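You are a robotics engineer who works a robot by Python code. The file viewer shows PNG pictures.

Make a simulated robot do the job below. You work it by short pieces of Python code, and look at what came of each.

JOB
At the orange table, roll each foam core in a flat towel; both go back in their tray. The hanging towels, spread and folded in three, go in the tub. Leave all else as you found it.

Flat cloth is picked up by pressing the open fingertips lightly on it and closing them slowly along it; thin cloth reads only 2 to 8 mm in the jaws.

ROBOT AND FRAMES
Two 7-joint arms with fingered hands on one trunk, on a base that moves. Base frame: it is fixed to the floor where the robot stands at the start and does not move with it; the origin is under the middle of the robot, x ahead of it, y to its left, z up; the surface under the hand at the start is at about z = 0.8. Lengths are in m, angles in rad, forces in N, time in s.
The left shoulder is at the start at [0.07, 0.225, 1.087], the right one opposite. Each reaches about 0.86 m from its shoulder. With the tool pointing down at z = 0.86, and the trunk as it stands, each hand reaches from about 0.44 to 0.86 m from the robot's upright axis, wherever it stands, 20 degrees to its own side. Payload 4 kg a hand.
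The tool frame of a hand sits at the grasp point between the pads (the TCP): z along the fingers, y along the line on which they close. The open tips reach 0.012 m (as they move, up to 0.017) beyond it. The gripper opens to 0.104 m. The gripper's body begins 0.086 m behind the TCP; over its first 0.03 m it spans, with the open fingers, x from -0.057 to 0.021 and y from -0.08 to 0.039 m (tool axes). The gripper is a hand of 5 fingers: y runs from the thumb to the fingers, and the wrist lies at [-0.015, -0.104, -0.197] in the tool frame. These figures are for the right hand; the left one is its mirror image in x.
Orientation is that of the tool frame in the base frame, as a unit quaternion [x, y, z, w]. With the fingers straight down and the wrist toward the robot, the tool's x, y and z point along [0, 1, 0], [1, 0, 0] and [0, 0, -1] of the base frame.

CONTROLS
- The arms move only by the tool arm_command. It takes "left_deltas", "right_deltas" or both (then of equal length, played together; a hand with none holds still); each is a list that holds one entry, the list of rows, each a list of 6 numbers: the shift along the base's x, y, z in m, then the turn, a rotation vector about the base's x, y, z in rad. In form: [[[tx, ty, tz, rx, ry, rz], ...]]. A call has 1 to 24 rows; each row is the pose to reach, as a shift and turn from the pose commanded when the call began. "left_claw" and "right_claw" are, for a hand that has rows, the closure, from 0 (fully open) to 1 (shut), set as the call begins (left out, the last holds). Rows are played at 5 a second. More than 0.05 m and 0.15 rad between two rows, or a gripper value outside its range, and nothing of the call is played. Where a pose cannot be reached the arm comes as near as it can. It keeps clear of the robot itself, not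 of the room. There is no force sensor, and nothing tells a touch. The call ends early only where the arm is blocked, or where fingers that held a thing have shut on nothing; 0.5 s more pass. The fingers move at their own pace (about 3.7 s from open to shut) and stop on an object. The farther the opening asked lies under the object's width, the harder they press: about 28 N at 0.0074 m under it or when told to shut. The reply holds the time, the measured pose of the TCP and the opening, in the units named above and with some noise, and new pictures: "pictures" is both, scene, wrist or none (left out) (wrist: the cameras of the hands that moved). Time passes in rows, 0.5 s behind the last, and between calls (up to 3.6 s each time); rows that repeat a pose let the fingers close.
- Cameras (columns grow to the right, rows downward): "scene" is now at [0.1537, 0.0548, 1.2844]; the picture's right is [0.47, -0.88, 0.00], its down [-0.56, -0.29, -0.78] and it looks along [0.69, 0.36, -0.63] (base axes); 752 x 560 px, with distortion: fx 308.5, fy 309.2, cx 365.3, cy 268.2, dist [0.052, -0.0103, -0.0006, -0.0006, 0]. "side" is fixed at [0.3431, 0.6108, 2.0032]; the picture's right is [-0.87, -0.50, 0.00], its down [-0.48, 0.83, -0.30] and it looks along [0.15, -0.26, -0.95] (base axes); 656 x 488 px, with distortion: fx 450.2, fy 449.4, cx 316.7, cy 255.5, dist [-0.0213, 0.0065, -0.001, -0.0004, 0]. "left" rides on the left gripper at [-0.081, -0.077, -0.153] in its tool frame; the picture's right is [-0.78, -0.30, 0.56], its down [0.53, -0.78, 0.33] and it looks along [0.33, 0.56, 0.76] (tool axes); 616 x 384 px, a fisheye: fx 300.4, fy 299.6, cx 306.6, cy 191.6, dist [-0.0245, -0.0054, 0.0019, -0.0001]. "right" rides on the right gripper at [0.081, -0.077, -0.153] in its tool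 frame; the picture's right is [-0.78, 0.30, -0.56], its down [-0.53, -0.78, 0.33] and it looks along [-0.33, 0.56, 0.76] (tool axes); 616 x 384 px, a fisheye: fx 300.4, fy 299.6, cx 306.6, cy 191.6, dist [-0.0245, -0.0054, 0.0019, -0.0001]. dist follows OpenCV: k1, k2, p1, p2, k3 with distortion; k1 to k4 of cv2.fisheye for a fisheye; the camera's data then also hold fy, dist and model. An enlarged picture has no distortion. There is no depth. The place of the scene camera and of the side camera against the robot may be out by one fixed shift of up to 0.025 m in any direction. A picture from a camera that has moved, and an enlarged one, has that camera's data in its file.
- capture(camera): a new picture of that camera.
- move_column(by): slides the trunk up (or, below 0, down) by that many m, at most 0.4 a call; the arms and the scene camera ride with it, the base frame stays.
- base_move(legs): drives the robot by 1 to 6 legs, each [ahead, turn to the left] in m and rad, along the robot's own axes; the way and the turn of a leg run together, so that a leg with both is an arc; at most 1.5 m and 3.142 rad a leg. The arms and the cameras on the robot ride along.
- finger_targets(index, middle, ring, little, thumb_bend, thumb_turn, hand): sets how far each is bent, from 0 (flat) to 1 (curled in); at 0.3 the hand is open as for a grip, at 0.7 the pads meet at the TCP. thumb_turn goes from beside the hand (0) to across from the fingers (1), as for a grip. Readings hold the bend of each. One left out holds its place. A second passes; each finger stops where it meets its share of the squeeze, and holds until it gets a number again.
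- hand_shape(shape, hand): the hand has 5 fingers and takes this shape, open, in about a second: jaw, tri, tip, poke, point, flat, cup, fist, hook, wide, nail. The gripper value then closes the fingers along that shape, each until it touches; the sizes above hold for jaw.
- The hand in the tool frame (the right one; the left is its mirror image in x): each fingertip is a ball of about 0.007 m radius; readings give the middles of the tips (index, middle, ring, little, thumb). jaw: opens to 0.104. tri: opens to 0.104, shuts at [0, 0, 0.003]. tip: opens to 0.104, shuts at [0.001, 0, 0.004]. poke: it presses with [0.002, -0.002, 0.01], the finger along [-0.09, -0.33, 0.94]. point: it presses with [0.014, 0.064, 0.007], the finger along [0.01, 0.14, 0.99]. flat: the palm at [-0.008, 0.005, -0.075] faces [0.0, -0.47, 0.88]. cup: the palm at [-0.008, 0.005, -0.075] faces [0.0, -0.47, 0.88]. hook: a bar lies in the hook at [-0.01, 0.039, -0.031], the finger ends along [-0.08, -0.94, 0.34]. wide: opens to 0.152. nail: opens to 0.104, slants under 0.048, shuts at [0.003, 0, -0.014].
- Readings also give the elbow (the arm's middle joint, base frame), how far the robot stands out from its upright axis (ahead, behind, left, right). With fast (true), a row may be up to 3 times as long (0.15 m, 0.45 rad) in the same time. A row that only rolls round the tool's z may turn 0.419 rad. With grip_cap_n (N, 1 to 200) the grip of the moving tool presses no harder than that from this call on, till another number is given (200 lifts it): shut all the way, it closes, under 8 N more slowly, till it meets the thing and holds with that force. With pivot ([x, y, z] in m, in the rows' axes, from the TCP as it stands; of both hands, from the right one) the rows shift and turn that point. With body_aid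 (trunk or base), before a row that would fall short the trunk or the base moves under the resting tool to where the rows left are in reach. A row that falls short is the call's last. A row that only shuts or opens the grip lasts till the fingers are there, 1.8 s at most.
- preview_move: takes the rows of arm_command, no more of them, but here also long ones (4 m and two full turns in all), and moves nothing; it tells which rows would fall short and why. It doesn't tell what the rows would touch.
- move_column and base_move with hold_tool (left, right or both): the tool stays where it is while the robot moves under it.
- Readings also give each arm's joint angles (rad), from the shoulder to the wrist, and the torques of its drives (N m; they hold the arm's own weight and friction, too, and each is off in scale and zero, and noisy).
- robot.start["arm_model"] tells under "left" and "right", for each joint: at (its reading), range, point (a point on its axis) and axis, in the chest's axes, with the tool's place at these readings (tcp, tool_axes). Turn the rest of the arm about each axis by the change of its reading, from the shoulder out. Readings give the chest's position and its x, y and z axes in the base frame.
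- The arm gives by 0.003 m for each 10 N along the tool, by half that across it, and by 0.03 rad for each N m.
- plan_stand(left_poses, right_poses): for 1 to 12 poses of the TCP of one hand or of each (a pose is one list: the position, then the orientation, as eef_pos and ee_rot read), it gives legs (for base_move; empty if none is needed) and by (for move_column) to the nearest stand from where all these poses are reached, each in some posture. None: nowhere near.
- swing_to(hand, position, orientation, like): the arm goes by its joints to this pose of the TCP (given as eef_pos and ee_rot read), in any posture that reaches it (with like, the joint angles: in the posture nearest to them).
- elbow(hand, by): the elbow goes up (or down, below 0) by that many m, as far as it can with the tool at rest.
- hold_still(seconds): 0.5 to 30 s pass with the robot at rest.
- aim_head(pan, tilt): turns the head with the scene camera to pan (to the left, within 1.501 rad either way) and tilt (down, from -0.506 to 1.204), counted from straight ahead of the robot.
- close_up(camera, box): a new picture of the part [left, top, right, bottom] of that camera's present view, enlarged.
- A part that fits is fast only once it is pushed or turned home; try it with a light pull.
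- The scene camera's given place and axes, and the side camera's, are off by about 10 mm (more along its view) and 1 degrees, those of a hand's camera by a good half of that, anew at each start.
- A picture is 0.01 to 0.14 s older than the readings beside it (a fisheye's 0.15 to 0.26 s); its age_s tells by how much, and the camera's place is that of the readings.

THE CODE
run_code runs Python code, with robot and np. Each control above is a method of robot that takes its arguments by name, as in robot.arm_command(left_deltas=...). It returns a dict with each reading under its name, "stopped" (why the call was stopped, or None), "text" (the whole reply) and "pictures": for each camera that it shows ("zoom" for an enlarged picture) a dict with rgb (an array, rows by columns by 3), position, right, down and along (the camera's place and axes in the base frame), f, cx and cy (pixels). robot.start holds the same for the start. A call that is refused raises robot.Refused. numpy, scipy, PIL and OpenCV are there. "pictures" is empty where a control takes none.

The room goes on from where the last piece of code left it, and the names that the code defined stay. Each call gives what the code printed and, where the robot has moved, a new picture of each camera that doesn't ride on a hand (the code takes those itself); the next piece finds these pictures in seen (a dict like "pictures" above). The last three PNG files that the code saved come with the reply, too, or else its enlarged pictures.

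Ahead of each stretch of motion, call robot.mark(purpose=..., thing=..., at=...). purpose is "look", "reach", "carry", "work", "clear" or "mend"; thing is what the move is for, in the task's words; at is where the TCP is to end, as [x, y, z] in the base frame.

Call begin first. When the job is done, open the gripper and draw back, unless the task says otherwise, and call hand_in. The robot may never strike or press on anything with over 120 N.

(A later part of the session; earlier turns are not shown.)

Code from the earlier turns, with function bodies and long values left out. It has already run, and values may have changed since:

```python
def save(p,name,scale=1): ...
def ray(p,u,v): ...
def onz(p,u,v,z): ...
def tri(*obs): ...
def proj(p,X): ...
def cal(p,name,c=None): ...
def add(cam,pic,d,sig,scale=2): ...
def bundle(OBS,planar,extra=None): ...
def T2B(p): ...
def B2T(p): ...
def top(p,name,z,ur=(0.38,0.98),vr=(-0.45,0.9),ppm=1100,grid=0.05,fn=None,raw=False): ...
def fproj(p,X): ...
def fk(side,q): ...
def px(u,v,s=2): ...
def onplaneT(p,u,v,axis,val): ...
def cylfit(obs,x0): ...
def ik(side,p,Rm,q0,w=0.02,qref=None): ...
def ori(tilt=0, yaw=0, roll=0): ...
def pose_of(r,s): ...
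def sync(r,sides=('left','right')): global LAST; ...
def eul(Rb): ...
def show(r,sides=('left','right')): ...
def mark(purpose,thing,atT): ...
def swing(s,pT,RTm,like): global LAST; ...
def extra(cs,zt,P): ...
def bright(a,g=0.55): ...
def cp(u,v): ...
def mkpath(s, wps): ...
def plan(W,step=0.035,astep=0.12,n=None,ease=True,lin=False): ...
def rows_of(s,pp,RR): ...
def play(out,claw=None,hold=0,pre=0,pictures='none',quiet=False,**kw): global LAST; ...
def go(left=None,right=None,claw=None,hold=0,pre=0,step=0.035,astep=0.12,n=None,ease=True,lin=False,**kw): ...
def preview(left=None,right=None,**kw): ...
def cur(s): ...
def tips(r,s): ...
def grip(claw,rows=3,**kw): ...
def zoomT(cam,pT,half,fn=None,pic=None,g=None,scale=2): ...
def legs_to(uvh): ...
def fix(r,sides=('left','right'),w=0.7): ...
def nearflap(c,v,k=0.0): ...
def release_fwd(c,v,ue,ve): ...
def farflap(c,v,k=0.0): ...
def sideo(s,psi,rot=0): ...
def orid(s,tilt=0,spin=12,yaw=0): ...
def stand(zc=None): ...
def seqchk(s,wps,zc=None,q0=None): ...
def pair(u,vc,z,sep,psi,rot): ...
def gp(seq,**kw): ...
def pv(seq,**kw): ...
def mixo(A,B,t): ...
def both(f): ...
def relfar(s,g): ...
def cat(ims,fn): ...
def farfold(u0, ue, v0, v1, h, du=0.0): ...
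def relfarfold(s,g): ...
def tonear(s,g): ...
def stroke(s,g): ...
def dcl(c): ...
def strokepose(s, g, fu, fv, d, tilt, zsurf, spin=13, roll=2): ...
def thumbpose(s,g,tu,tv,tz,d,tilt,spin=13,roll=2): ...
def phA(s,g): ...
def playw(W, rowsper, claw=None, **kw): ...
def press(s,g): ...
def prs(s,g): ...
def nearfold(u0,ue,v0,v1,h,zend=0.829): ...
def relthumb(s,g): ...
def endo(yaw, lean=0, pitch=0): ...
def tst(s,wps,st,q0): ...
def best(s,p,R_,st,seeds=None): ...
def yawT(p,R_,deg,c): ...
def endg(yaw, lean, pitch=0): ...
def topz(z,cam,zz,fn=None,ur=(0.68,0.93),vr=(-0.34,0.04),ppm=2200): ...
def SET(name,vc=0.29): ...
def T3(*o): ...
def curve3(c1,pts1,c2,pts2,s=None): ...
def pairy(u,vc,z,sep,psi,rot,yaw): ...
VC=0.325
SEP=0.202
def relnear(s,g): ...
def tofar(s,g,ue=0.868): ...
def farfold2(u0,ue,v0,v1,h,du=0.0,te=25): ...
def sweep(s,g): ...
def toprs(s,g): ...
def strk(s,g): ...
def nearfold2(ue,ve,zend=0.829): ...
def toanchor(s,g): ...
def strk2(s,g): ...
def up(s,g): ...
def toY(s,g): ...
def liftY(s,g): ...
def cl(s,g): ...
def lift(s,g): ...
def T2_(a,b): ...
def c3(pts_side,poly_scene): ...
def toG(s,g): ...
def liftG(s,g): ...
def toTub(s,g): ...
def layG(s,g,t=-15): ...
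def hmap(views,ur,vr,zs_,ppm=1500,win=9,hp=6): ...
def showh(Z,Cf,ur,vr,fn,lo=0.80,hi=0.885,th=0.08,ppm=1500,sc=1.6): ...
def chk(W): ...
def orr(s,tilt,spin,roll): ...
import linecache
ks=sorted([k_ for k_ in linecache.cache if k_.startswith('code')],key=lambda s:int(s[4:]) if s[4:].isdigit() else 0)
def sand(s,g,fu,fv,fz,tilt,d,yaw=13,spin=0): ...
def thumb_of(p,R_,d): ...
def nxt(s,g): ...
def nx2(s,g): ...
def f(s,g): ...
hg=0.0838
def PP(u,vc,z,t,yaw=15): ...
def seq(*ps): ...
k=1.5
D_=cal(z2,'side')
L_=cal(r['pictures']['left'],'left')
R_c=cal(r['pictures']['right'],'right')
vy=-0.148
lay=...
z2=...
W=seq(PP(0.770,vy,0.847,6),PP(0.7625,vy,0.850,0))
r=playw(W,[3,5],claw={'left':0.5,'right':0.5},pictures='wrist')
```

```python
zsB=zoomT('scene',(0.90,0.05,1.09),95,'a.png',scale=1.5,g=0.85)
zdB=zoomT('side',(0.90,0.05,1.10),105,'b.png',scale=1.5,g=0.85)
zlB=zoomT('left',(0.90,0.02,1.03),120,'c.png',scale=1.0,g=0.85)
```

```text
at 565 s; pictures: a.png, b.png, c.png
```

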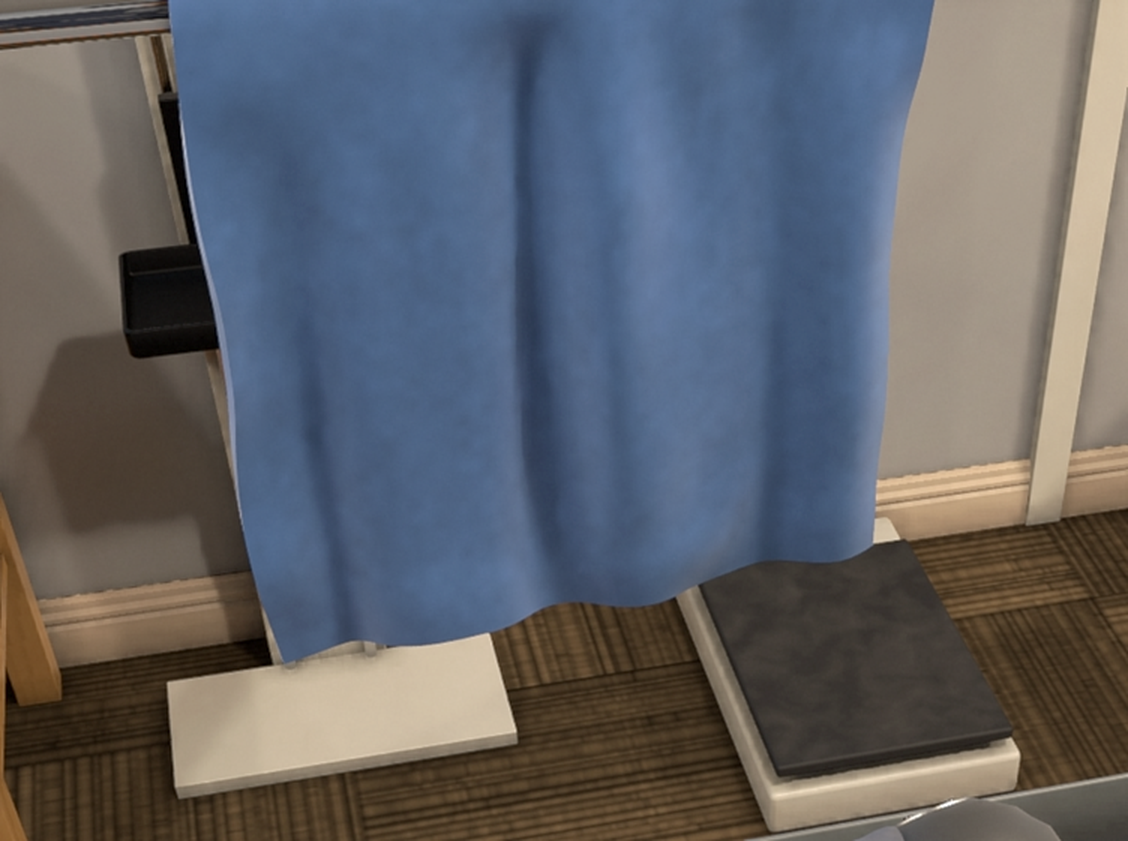

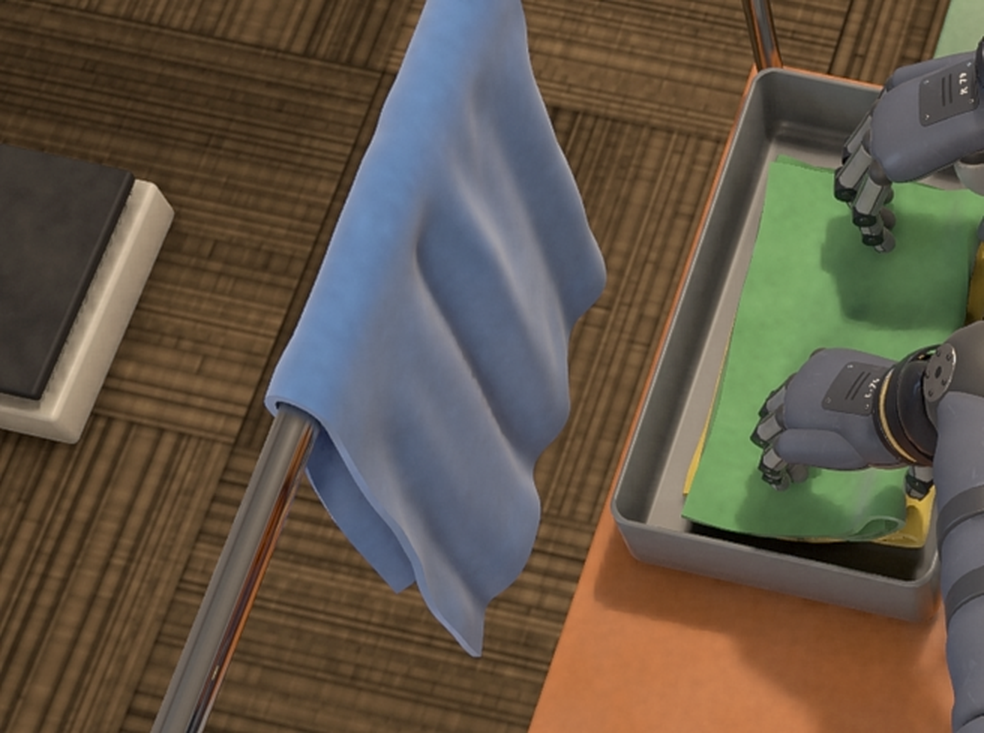

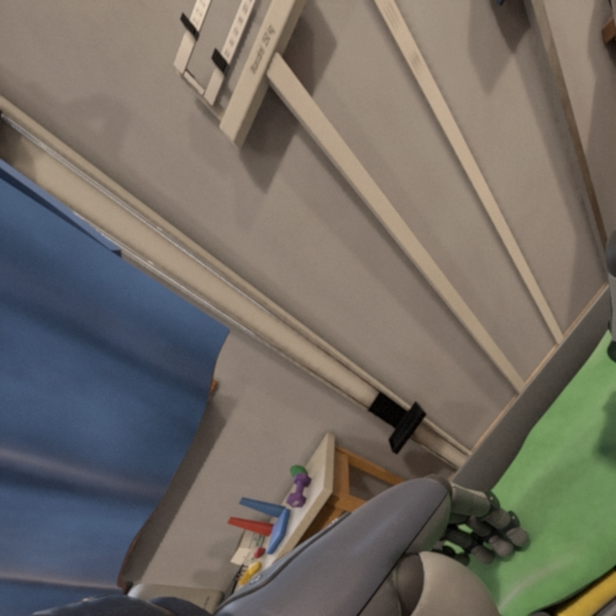

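```python
k=1.5
S_=cal(zsB,'scene');D_=cal(zdB,'side');L_=cal(zlB,'left')
print('left corner',T3((S_,284,663),(D_,478,656)))
print('right corner',T3((S_,874,545),(L_,230*1.5,332*1.5)),T3((D_,603,255),(L_,230*1.5,332*1.5)))
print('hem');curve3(S_,[(320,652),(360,641),(420,646),(500,629),(570,601),(640,607),(700,584),(770,561),(830,562),(860,553)],D_,[(478,656),(486,605),(520,575),(540,520),(534,470),(562,430),(570,390),(570,330),(598,297),(606,270),(600,245)])
print('left edge');curve3(S_,[(268,615),(250,565),(240,500),(236,450),(222,340)],D_,[(475,655),(440,615),(418,580),(405,535),(370,485),(325,425)])
print('right edge');curve3(S_,[(876,500),(880,450),(888,330),(895,200)],L_,[(345,498),(300,470),(180,385),(100,335),(0,275)])
print('back flap left corner',[onplaneT(D_,398/k,592/k,0,u).round(3) for u in (0.91,0.92,0.93)])
print('back flap right corner',[onplaneT(L_,122,252,0,u).round(3) for u in (0.91,0.92,0.93)])
```

```text
left corner (array([0.8984, 0.1651, 1.0035]), np.float64(0.0007))
right corner (array([ 0.899 , -0.0706,  1.0158]), np.float64(0.0013)) (array([ 0.9001, -0.0704,  1.0159]), np.float64(0.0013))
hem
   [0.9   0.151 1.005] 0.0001 tool  [482. 628.]
   [0.899 0.135 1.009] 0.0001 tool  [493. 599.]
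   [0.888 0.113 1.01 ] 0.0003 tool  [524. 563.]
   [0.89  0.082 1.011] 0.0002 tool  [539. 512.]
   [0.896 0.053 1.015] 0.0001 tool  [543. 457.]
   [0.894 0.026 1.008] 0.0002 tool  [564. 419.]
   [0.898 0.    1.012] 0.0003 tool  [570. 373.]
   [ 0.903 -0.03   1.014] 0.0001 tool  [577. 322.]
   [ 0.897 -0.053  1.013] 0.0001 tool  [600. 289.]
   [ 0.897 -0.065  1.015] 0.0001 tool  [605. 268.]
left edge
   [0.9   0.166 1.026] 0.0001 tool  [462. 640.]
   [0.899 0.169 1.05 ] 0.0001 tool  [450. 627.]
   [0.901 0.168 1.076] 0.0001 tool  [433. 603.]
   [0.902 0.165 1.094] 0.0001 tool  [419. 582.]
   [0.896 0.162 1.139] 0.0 tool  [406. 540.]
right edge
   [ 0.899 -0.071  1.038] 0.0 tool  [237. 425.]
   [ 0.9   -0.072  1.059] 0.0 tool  [102. 336.]
   [ 0.928 -0.073  1.087] 0.0104 tool  [  0. 275.]
   [ 0.967 -0.075  1.11 ] 0.0248 tool  [  0. 275.]
back flap left corner [array([0.91 , 0.173, 1.096]), array([0.92 , 0.165, 1.073]), array([0.93 , 0.157, 1.05 ])]
back flap right corner [array([ 0.91 , -0.072,  1.051]), array([ 0.92 , -0.069,  1.053]), array([ 0.93 , -0.067,  1.056])]
at 565 s; pictures: none, as the robot has not moved
```

```python
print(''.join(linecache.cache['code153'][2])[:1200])
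EB={'left':(0.167,1.022),'right':(-0.071,1.032)}
def app(s,g):
    v,z=EB[s]
    return [((0.81,v+g*0.015,z),sideo(s,37)),((0.866,v+g*0.007,z),sideo(s,40)),((0.893,v-g*0.001,z),sideo(s,46)),((0.900,v-g*0.021,z),sideo(s,52))]
def outtub(s,g):
    p,R_=cur(s);A=app(s,g)[0]
    return [((p[0]-0.001,p[1],0.875),R_),((p[0]-0.008,p[1]+0.12*(A[0][1]-p[1]),0.925),mixo(R_,A[1],0.15)),((0.765,p[1]+0.65*(A[0][1]-p[1]),0.995),mixo(R_,A[1],0.65)),A]
W=both(outtub)
chk(W);chk(both(lambda s,g:W[s]+app(s,g)[1:]))
for s,g in (('left',1),('right',-1)): seqchk(s,W[s]+app(s,g)[1:])
```

```text
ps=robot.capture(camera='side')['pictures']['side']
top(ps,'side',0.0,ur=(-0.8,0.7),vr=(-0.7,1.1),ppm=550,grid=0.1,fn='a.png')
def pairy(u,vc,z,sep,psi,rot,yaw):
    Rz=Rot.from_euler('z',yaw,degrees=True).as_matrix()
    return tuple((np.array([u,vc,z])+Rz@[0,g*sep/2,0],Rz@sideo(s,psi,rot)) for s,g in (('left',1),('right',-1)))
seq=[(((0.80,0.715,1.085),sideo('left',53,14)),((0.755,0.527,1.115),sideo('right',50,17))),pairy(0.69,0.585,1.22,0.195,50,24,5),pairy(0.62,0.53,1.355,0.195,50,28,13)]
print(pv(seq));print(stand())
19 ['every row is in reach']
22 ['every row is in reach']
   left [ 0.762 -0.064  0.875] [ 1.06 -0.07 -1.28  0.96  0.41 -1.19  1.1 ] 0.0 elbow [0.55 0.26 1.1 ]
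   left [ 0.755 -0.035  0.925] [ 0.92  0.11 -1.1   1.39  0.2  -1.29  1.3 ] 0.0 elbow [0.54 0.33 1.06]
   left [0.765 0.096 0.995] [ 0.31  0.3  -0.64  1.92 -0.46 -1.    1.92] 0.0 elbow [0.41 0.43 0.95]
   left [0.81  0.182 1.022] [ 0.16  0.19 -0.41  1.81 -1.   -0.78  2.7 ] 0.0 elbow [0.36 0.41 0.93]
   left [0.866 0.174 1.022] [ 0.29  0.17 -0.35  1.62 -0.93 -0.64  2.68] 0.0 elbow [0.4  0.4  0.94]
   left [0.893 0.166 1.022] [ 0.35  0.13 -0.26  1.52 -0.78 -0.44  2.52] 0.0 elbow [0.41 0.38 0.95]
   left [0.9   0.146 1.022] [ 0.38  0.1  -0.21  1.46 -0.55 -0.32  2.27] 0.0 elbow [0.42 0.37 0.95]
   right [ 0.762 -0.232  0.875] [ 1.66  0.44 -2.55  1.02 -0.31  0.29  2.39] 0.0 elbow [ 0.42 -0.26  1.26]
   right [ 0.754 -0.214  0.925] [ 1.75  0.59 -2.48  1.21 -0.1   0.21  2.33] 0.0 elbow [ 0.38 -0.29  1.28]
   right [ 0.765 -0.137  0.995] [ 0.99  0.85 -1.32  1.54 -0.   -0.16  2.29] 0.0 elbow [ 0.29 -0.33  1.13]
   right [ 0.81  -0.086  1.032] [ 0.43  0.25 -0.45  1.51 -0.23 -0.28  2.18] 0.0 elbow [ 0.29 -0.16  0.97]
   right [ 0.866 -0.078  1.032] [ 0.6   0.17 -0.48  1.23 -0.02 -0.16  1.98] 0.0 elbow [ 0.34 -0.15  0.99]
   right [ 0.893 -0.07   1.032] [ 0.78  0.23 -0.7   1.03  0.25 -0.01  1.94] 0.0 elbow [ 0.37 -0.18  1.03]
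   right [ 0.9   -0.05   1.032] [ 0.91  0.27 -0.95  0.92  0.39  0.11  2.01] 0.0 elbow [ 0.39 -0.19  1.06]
at 565 s; pictures: scene, side
```

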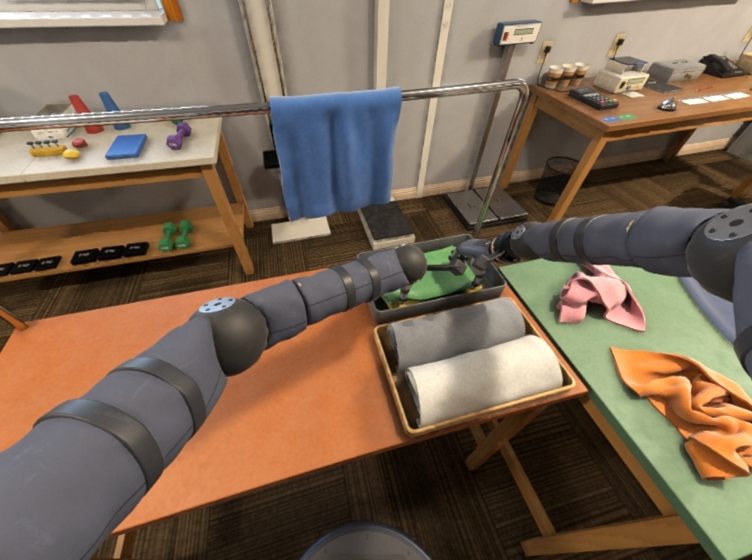

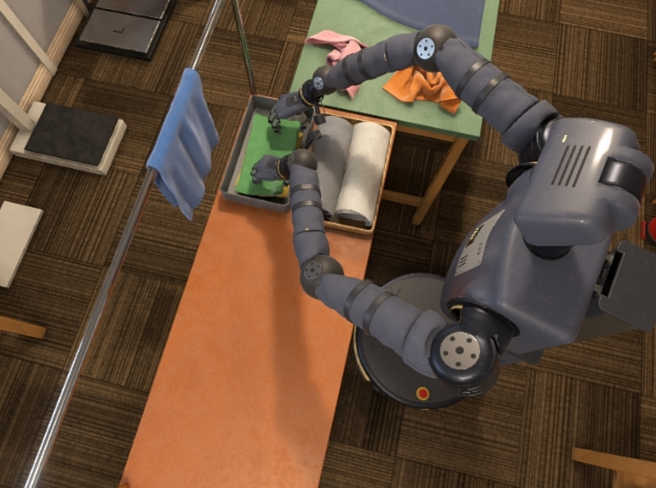

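```python
mark('reach','blue towel',(0.900,-0.05,1.032))
r=go(**W,step=0.035,astep=0.13,pictures='wrist')
z2=zoomT('side',(0.81,-0.14,0.84),72);topz(z2,'side',0.832).save('c.png')
save(bright(r['pictures']['left']['rgb'],0.85),'a.png',1.5);save(bright(r['pictures']['right']['rgb'],0.85),'b.png',1.5)
```

```text
note: ["left joints allow a turn about the tool's z of: [5.061, -2.269]", "right joints allow a turn about the tool's z of: [3.142, -1.92]"]
rows 18
t 569.3 stopped None chest [0.0953, 0.2173, 1.2516]
code16:46: UserWarning: Gimbal lock detected. Setting third angle to zero since it is not possible to uniquely determine all angles.
  if not quiet: print('rows',N);show(r,list(out))
  left T [0.8097 0.1826 1.0214] tilt/yaw/roll [ -0.  53. -90.] err [-0.0003  0.0006 -0.0006] open 0.0515 
    q [0.374, 0.48, -0.787, 1.805, -0.89, -1.084, 2.976] tq [11.87, 3.09, 3.94, 5.5, -0.91, 0.28, -0.1] elbowT [0.43 0.48 0.98]
  right T [ 0.8107 -0.0864  1.0317] tilt/yaw/roll [-161.4  145.3   89.9] err [ 0.0007 -0.0004 -0.0003] open 0.0521 
    q [0.478, 0.335, -0.576, 1.51, -0.473, -0.318, 2.55] tq [12.7, 0.82, 3.17, 6.74, -0.43, 0.49, -0.07] elbowT [ 0.29 -0.19  0.98]
at 569 s; pictures: scene, side, c.png, a.png, b.png
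```

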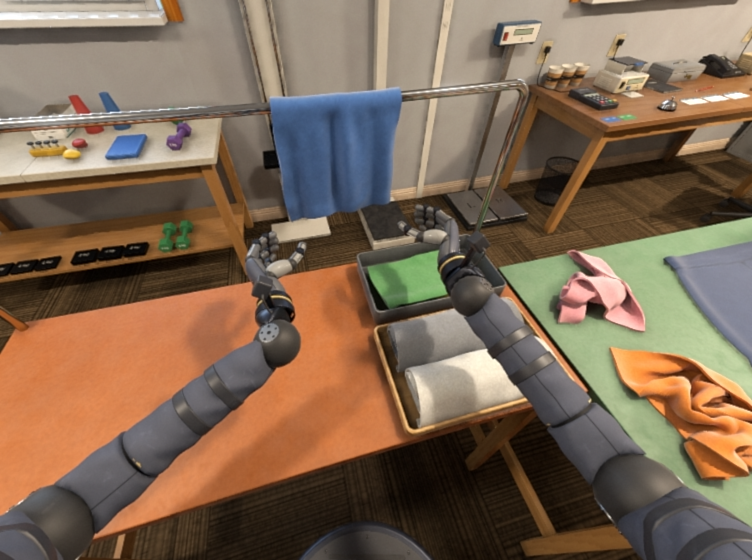

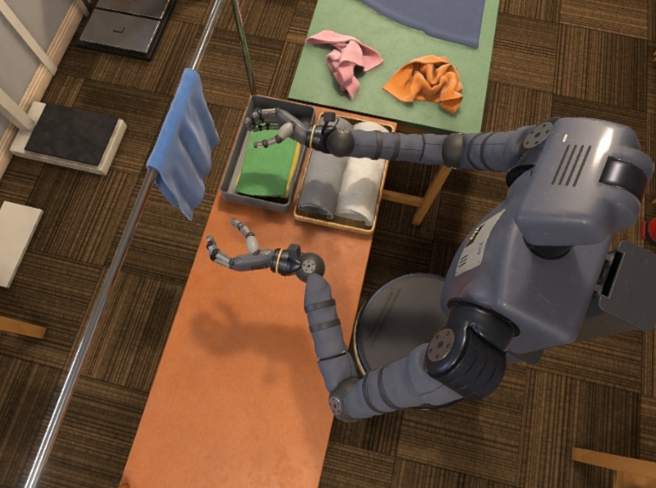

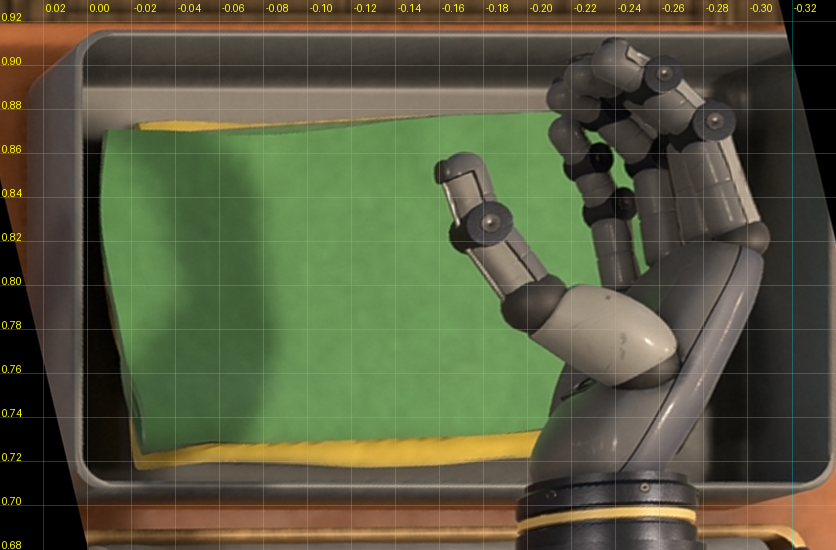

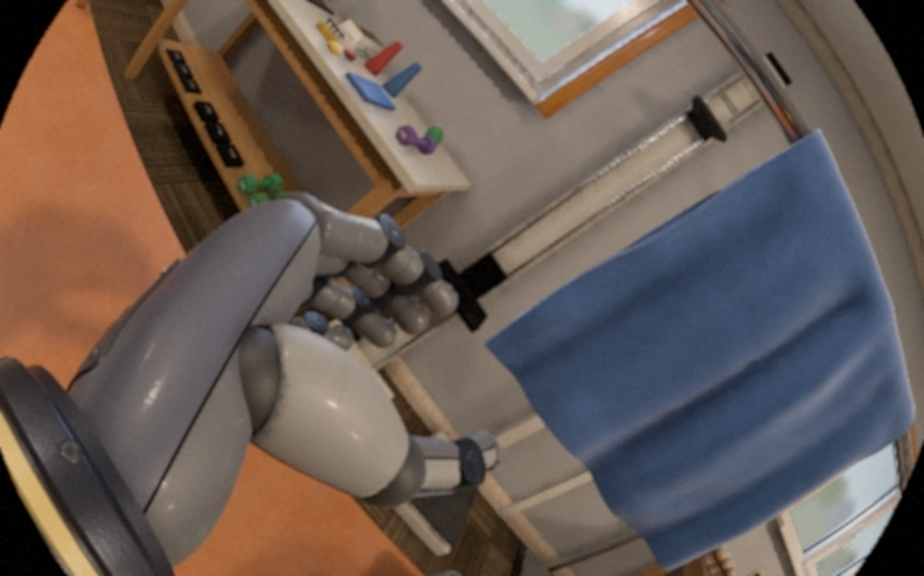

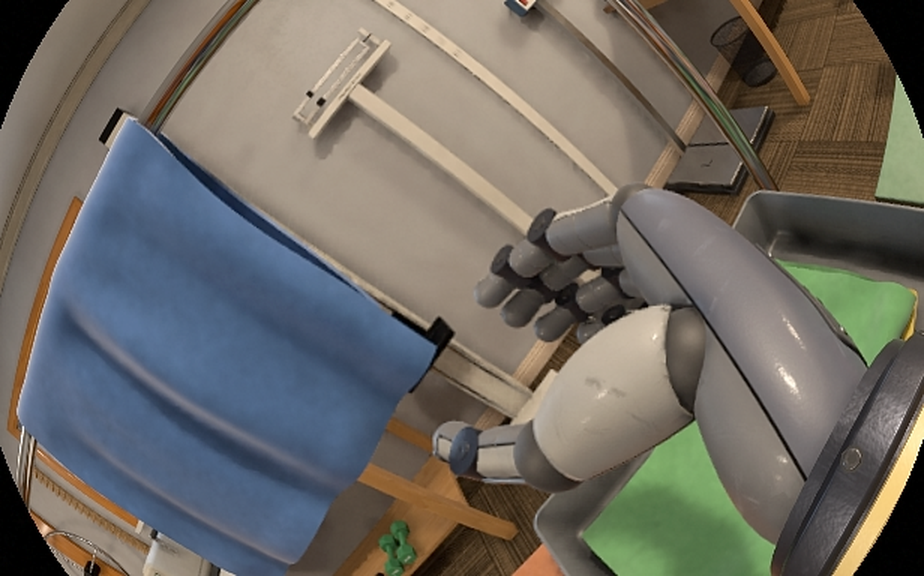

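```python
import warnings;warnings.filterwarnings('ignore')
k=1.5
L2=cal(r['pictures']['left'],'left');R2=cal(r['pictures']['right'],'right')
cl_=T3((L2,486,345),(D_,478,656),(S_,284,663));cr_=T3((R2,438,347),(L_,345,498),(S_,874,545))
print(cl_,cr_)
if abs(cl_[0][1]-0.166)<0.004 and abs(cr_[0][1]+0.071)<0.004 and abs(cl_[0][0]-0.899)<0.005 and abs(cr_[0][0]-0.899)<0.005:
    W=both(lambda s,g:app(s,g)[1:])
    if chk(W):
        r=go(**W,step=0.022,claw={'left':0.62,'right':0.62})
        zl=zoomT('left',(0.90,0.155,1.025),100,'a.png',scale=1.2,g=0.85)
        zr=zoomT('right',(0.90,-0.06,1.035),100,'b.png',scale=1.2,g=0.85)
        zoomT('side',(0.89,0.05,1.03),75,'c.png',scale=1.5,g=0.9)
```

```text
(array([0.8972, 0.1671, 1.0063]), np.float64(0.0033)) (array([ 0.8987, -0.07  ,  1.0161]), np.float64(0.0017))
6 ['every row is in reach']
note: ["left joints allow a turn about the tool's z of: [0.175, -2.793]", "right joints allow a turn about the tool's z of: [0.524, -0.524]"]
rows 7
t 571.3 stopped None chest [0.0952, 0.2174, 1.2511]
  left T [0.8998 0.1464 1.0218] tilt/yaw/roll [-107.9  145.9  -89.8] err [-0.0002  0.0004 -0.0002] open 0.0406 
    q [0.452, 0.293, -0.471, 1.454, -0.752, -0.45, 2.74] tq [13.76, 1.65, 3.0, 7.03, -0.49, 0.36, -0.08] elbowT [0.45 0.42 0.97]
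  right T [ 0.9002 -0.0497  1.0323] tilt/yaw/roll [179.8 141.4  89.7] err [0.0002 0.0003 0.0003] open 0.0384 
    q [0.846, 0.227, -0.784, 0.925, -0.36, 0.106, 2.62] tq [17.86, 0.78, 2.98, 5.81, 0.05, 0.34, -0.03] elbowT [ 0.39 -0.18  1.05]
at 571 s; pictures: scene, side, a.png, b.png, c.png
```

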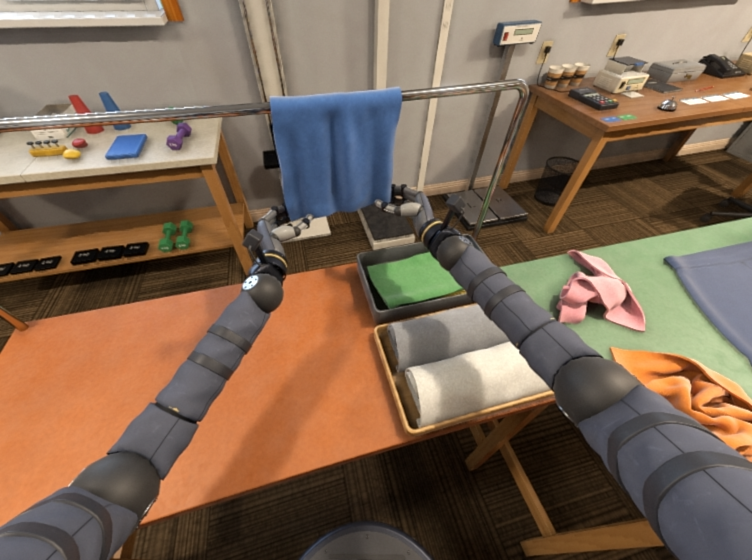

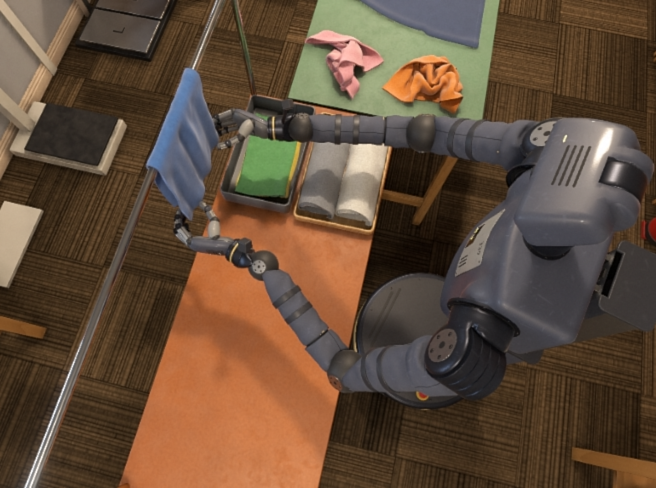

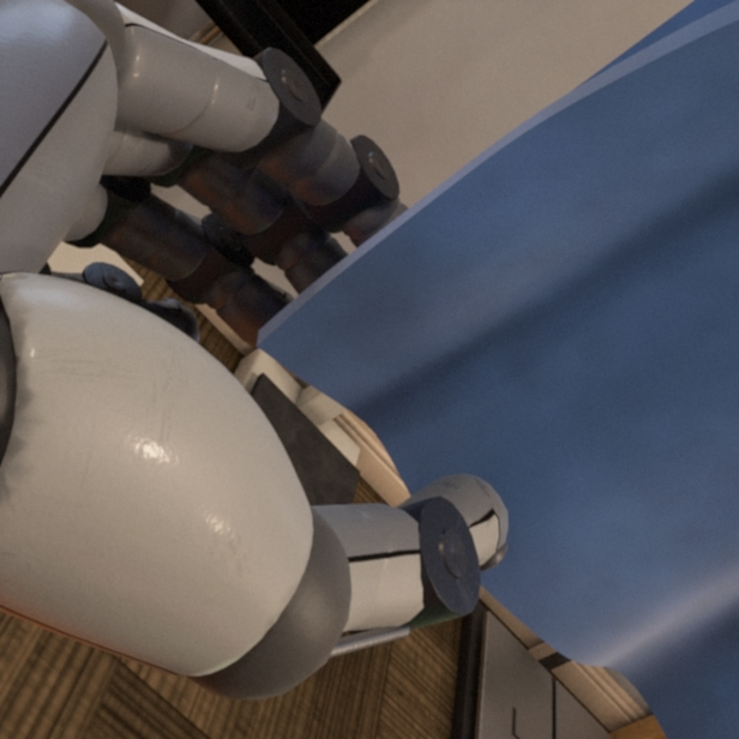

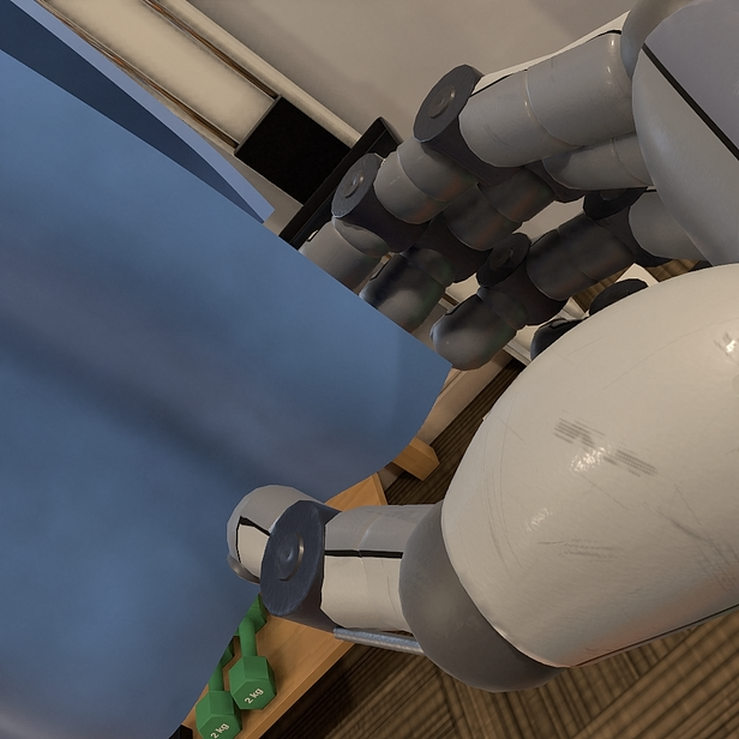

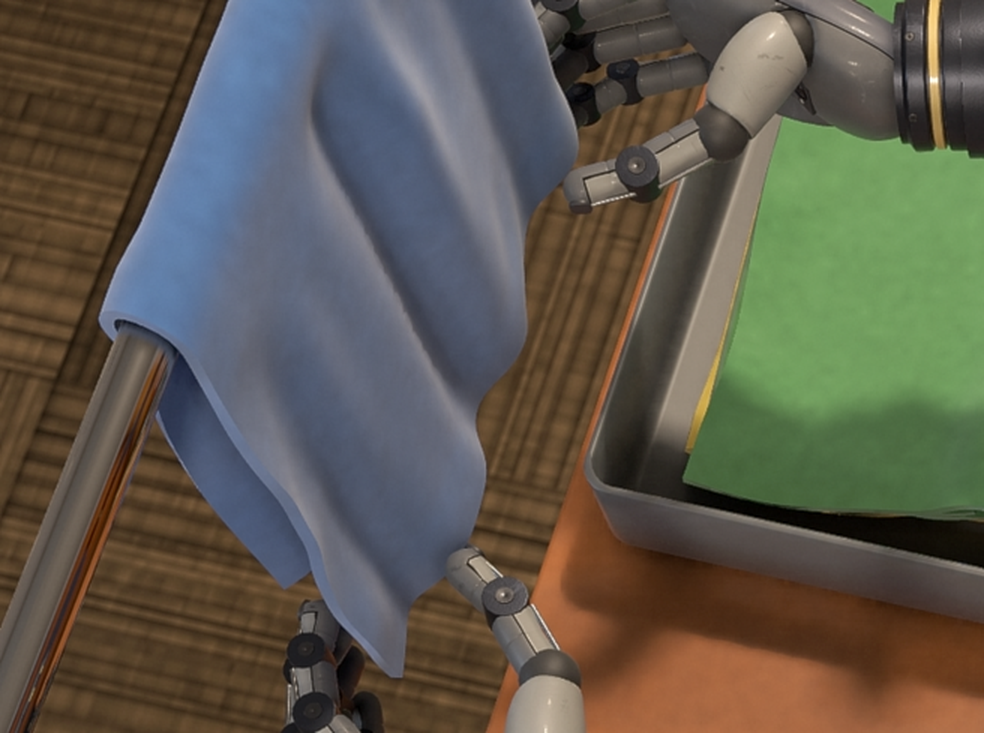

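```python
r=grip({'left':1,'right':1},rows=2,grip_cap_n=20)
print(r['left_bend'],r['right_bend'],r['left_fingertips'],r['right_fingertips'])
zl=zoomT('left',(0.90,0.155,1.025),100,'a.png',scale=1.2,g=0.85)
zr=zoomT('right',(0.90,-0.06,1.035),100,'b.png',scale=1.2,g=0.85)
zoomT('side',(0.89,0.05,1.03),75,'c.png',scale=1.5,g=0.9)
sq=[(((0.835,0.150,1.06),sideo('left',52,10)),((0.835,-0.050,1.066),sideo('right',52,10))),pairy(0.76,0.065,1.125,0.202,51,18,-3),pairy(0.68,0.095,1.23,0.203,50,24,-8),pairy(0.605,0.125,1.355,0.203,50,28,-14)]
print(pv(sq))
```

```text
note: ["left joints allow a turn about the tool's z of: [0.175, -2.793]", "right joints allow a turn about the tool's z of: [0.524, -0.524]"]
rows 2
t 573.7 stopped None chest [0.0953, 0.2174, 1.2511]
  left T [0.8998 0.1464 1.0217] tilt/yaw/roll [-44.5  82.5 -89.8] err [-0.0002  0.0004 -0.0003] open 0.0 
    q [0.452, 0.295, -0.473, 1.456, -0.752, -0.45, 2.74] tq [14.09, 1.42, 3.1, 6.56, -0.47, 0.44, -0.07] elbowT [0.45 0.42 0.97]
  right T [ 0.9002 -0.0499  1.0322] tilt/yaw/roll [179.8 141.4  89.7] err [0.0002 0.0001 0.0002] open 0.0 
    q [0.846, 0.227, -0.784, 0.925, -0.36, 0.105, 2.62] tq [17.82, 0.28, 3.39, 5.94, 0.11, 0.38, -0.07] elbowT [ 0.39 -0.18  1.05]
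[0.7, 0.71, 0.72, 0.72, 0.7, 1.0] [0.67, 0.71, 0.71, 0.72, 0.7, 1.0] [[-0.0037, 0.0028, 0.0042], [0.0122, 0.001, 0.004], [0.0266, 0.0004, -0.0001], [0.0428, 0.0015, -0.0122], [0.0027, -0.0101, 0.0029]] [[0.0064, 0.0049, 0.005], [-0.0106, 0.0038, 0.0054], [-0.0274, -0.0002, 0.0009], [-0.043, 0.0016, -0.0118], [-0.0003, -0.0065, 0.0042]]
every row is in reach
left fingertips at the last pose, as now bent (base frame): [[0.549, 0.389, 1.356], [0.54, 0.387, 1.342], [0.53, 0.389, 1.331], [0.516, 0.399, 1.32], [0.537, 0.381, 1.356]]
right fingertips at the last pose, as now bent (base frame): [[0.56, 0.188, 1.358], [0.551, 0.188, 1.343], [0.538, 0.187, 1.33], [0.525, 0.175, 1.32], [0.548, 0.194, 1.356]]
True
at 575 s; pictures: scene, side, a.png, b.png, c.png
```

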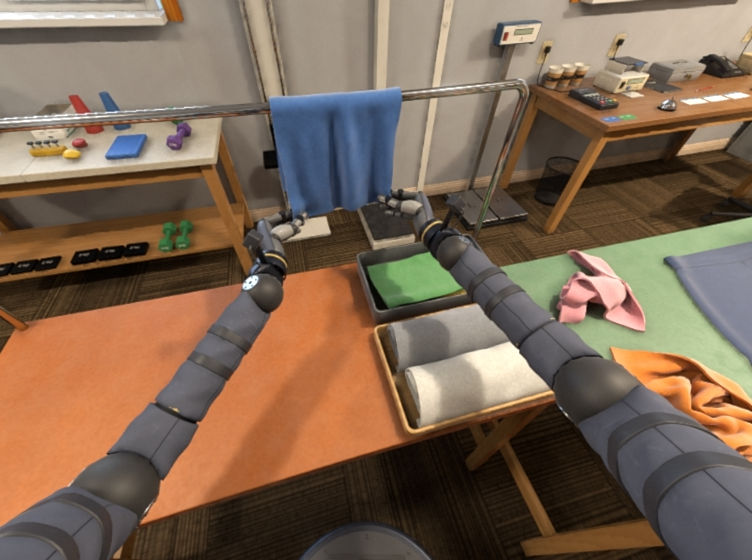

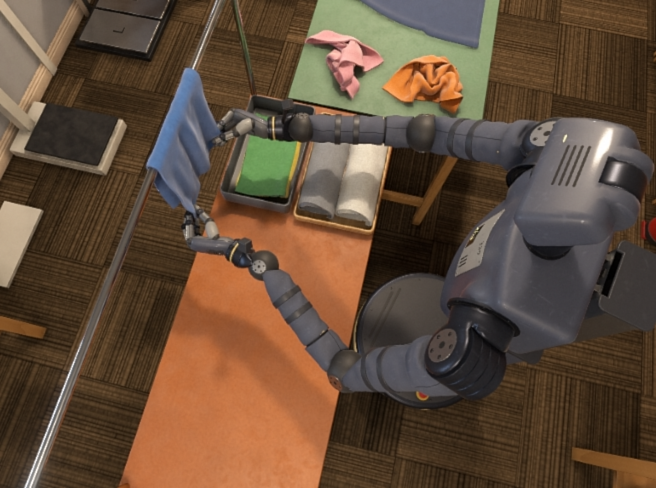

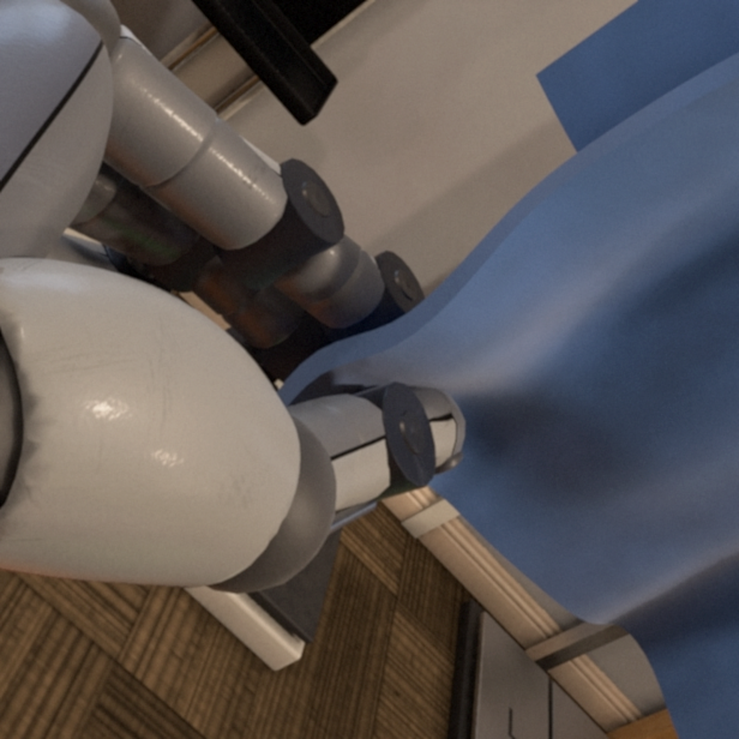

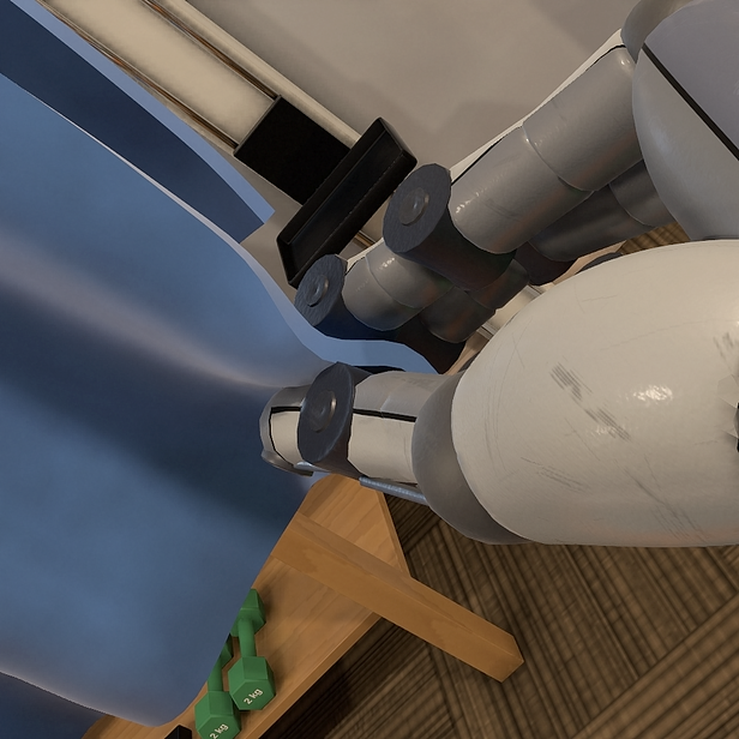

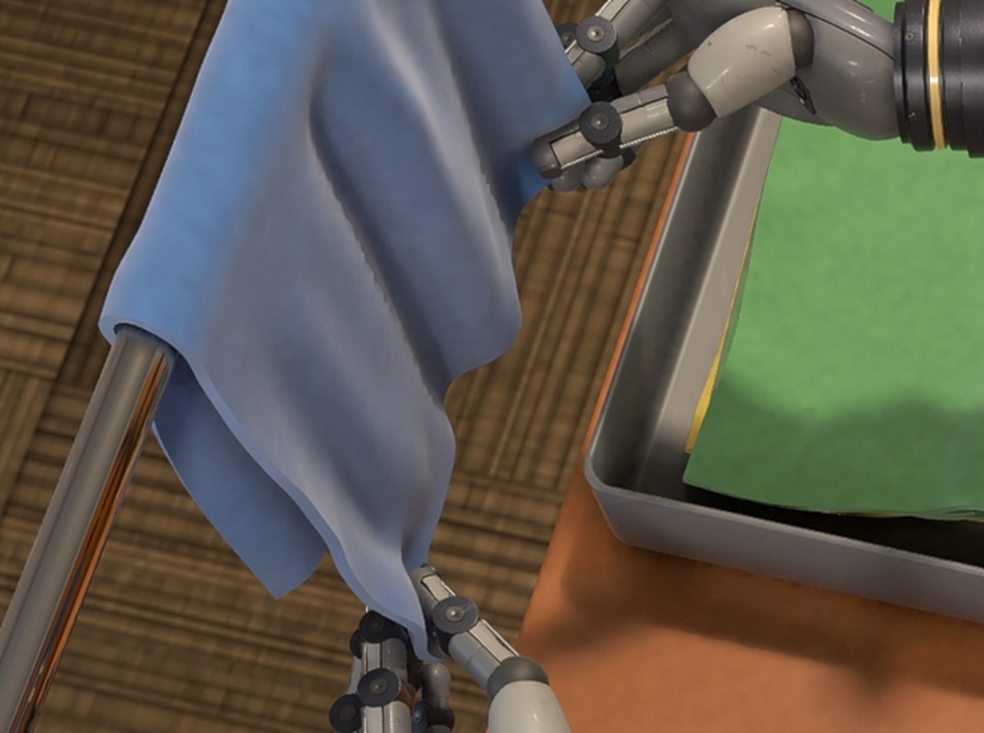

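```python
sq=[(((0.835,0.150,1.06),sideo('left',52,10)),((0.835,-0.050,1.066),sideo('right',52,10))),pairy(0.76,0.062,1.125,0.202,51,18,-2),pairy(0.68,0.09,1.23,0.203,50,24,-7),pairy(0.608,0.12,1.355,0.203,50,28,-15)]
if pv(sq):
    mark('carry','blue towel',sq[-1][1][0])
    r=gp(sq,step=0.03,hold=1)
    zoomT('side',(0.7,0.1,1.2),150,'a.png',scale=1.3)
```

```text
every row is in reach
left fingertips at the last pose, as now bent (base frame): [[0.555, 0.385, 1.356], [0.546, 0.383, 1.342], [0.536, 0.386, 1.331], [0.523, 0.396, 1.32], [0.543, 0.377, 1.356]]
right fingertips at the last pose, as now bent (base frame): [[0.562, 0.183, 1.358], [0.554, 0.184, 1.343], [0.54, 0.183, 1.33], [0.527, 0.172, 1.32], [0.55, 0.19, 1.356]]
note: ["left joints allow a turn about the tool's z of: [0.349, -0.524]", "right joints allow a turn about the tool's z of: [0.175, -0.698]"]
rows 19
t 578.9 stopped None chest [0.0953, 0.2172, 1.2515]
  left T [0.6341 0.218  1.3541] tilt/yaw/roll [-50.  75. -62.] err [-0.0002 -0.     -0.0009] open 0.0 
    q [1.346, 0.817, -0.401, 2.395, 1.143, -1.862, 2.564] tq [11.82, 0.82, 4.02, -2.27, -0.67, 0.61, -0.01] elbowT [0.56 0.55 1.22]
  right T [0.5816 0.0223 1.355 ] tilt/yaw/roll [ -50.1 -105.    62.3] err [-0.0001  0.0003 -0.    ] open 0.0 
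    q [1.707, 0.585, -0.911, 2.337, 1.038, -1.838, 2.923] tq [11.0, 0.13, 4.15, -2.76, -1.03, 0.25, -0.13] elbowT [ 0.39 -0.29  1.3 ]
at 580 s; pictures: scene, side, a.png
```

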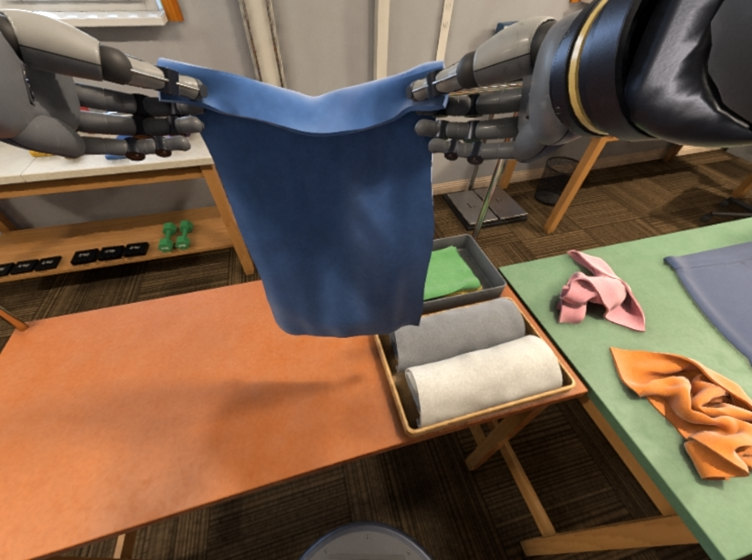

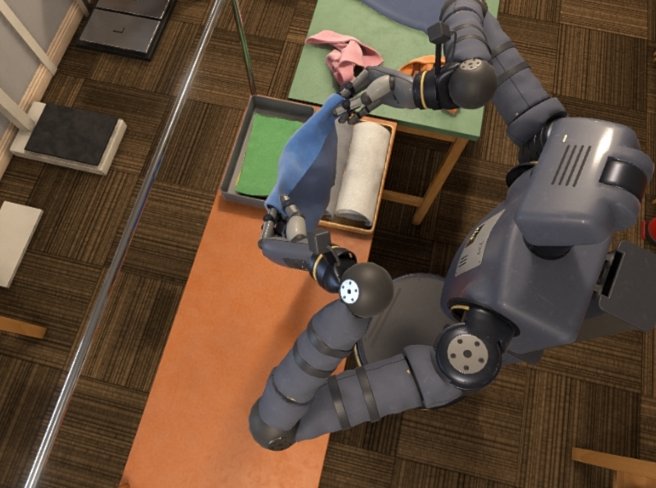

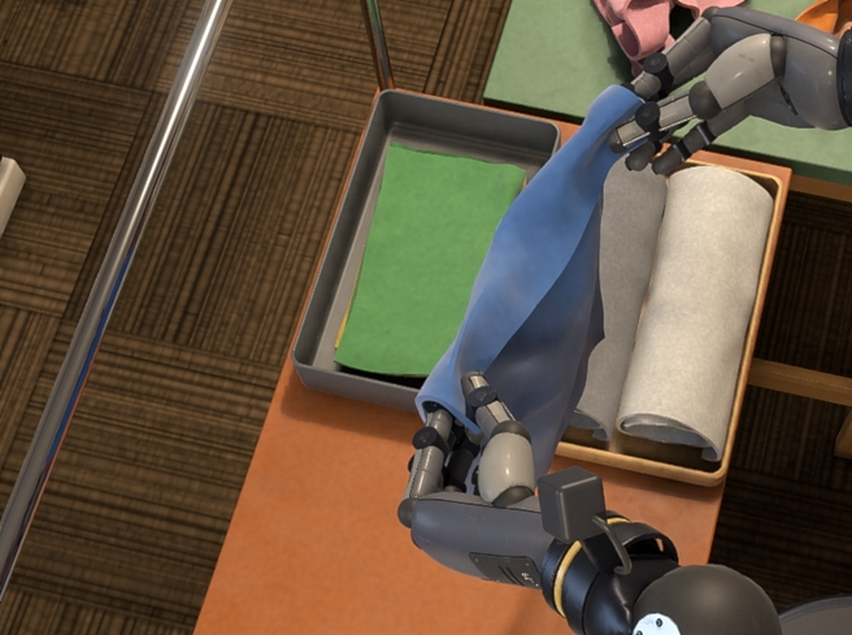

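```python
print(VC,SEP,stand())
mark('carry','blue towel',(0.60,0.20,1.355))
r=robot.base_move(legs=[[0.0,float(np.radians(6.9-stand()[2]))]])
sync(r);print(r['stopped'],stand());show(r)
SEP=0.203
s1=[pair(0.77,VC,1.265,SEP,50,33),pair(0.870,VC,1.208,SEP,50,35)]
s2=[pair(0.842,VC,1.164,SEP,50,38),pair(0.66,VC,0.995,SEP,50,48)]
s3=[pair(0.545,VC,0.893,SEP,50,53),pair(0.488,VC,0.849,SEP,50,55)]
print(pv(s1+s2+s3))
```

```text
0.325 0.202 (np.float64(0.15192927548260288), np.float64(0.18214122337167765), np.float64(-15.340086096123802), np.float64(1.2515))
None (np.float64(0.15182306835019635), np.float64(0.18321300695292247), np.float64(7.578225709109126), np.float64(1.2515))
t 583.0 stopped None chest [0.0949, 0.2182, 1.2515]
  left T [0.5834 0.4012 1.3548] tilt/yaw/roll [-50.1  97.6 -62.1] err [0. 0. 0.] open 0.0 
    q [1.346, 0.815, -0.401, 2.393, 1.143, -1.864, 2.562] tq [11.03, 1.67, 3.71, -2.32, -0.72, 0.74, -0.05] elbowT [0.39 0.68 1.22]
  right T [0.6108 0.2003 1.3549] tilt/yaw/roll [-49.5 -82.   62.4] err [0. 0. 0.] open 0.0 
    q [1.705, 0.585, -0.911, 2.335, 1.037, -1.836, 2.922] tq [11.39, -0.34, 3.83, -2.38, -0.97, 0.13, -0.05] elbowT [ 0.55 -0.16  1.3 ]
every row is in reach
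left fingertips at the last pose, as now bent (base frame): [[0.357, 0.545, 0.848], [0.343, 0.539, 0.84], [0.329, 0.538, 0.834], [0.31, 0.544, 0.83], [0.349, 0.535, 0.853]]
right fingertips at the last pose, as now bent (base frame): [[0.416, 0.353, 0.847], [0.402, 0.349, 0.839], [0.385, 0.344, 0.833], [0.372, 0.329, 0.83], [0.404, 0.356, 0.851]]
True
at 584 s; pictures: scene, side
```

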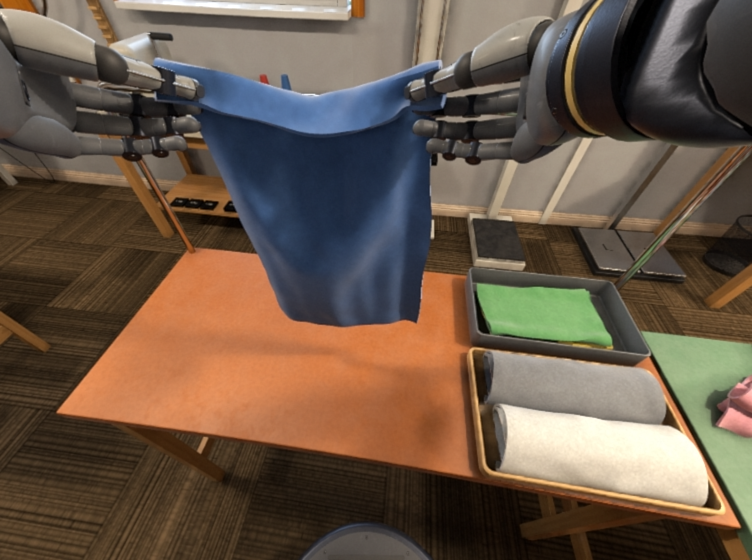

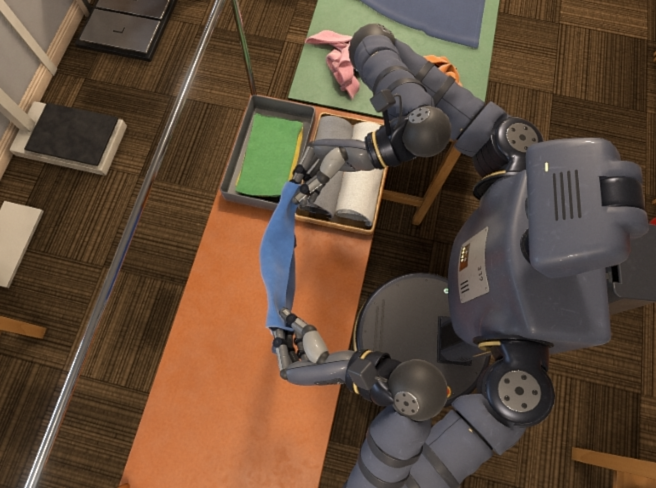

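```python
zs=zoomT('scene',(0.61,0.30,0.96),90,'a.png',scale=1.5,g=0.8)
pl=robot.capture(camera='left')['pictures']['left'];pr=robot.capture(camera='right')['pictures']['right']
save(bright(pl['rgb'],0.8),'b.png',1.5);save(bright(pr['rgb'],0.8),'c.png',1.5)
```

```text
at 586 s; pictures: a.png, b.png, c.png
```

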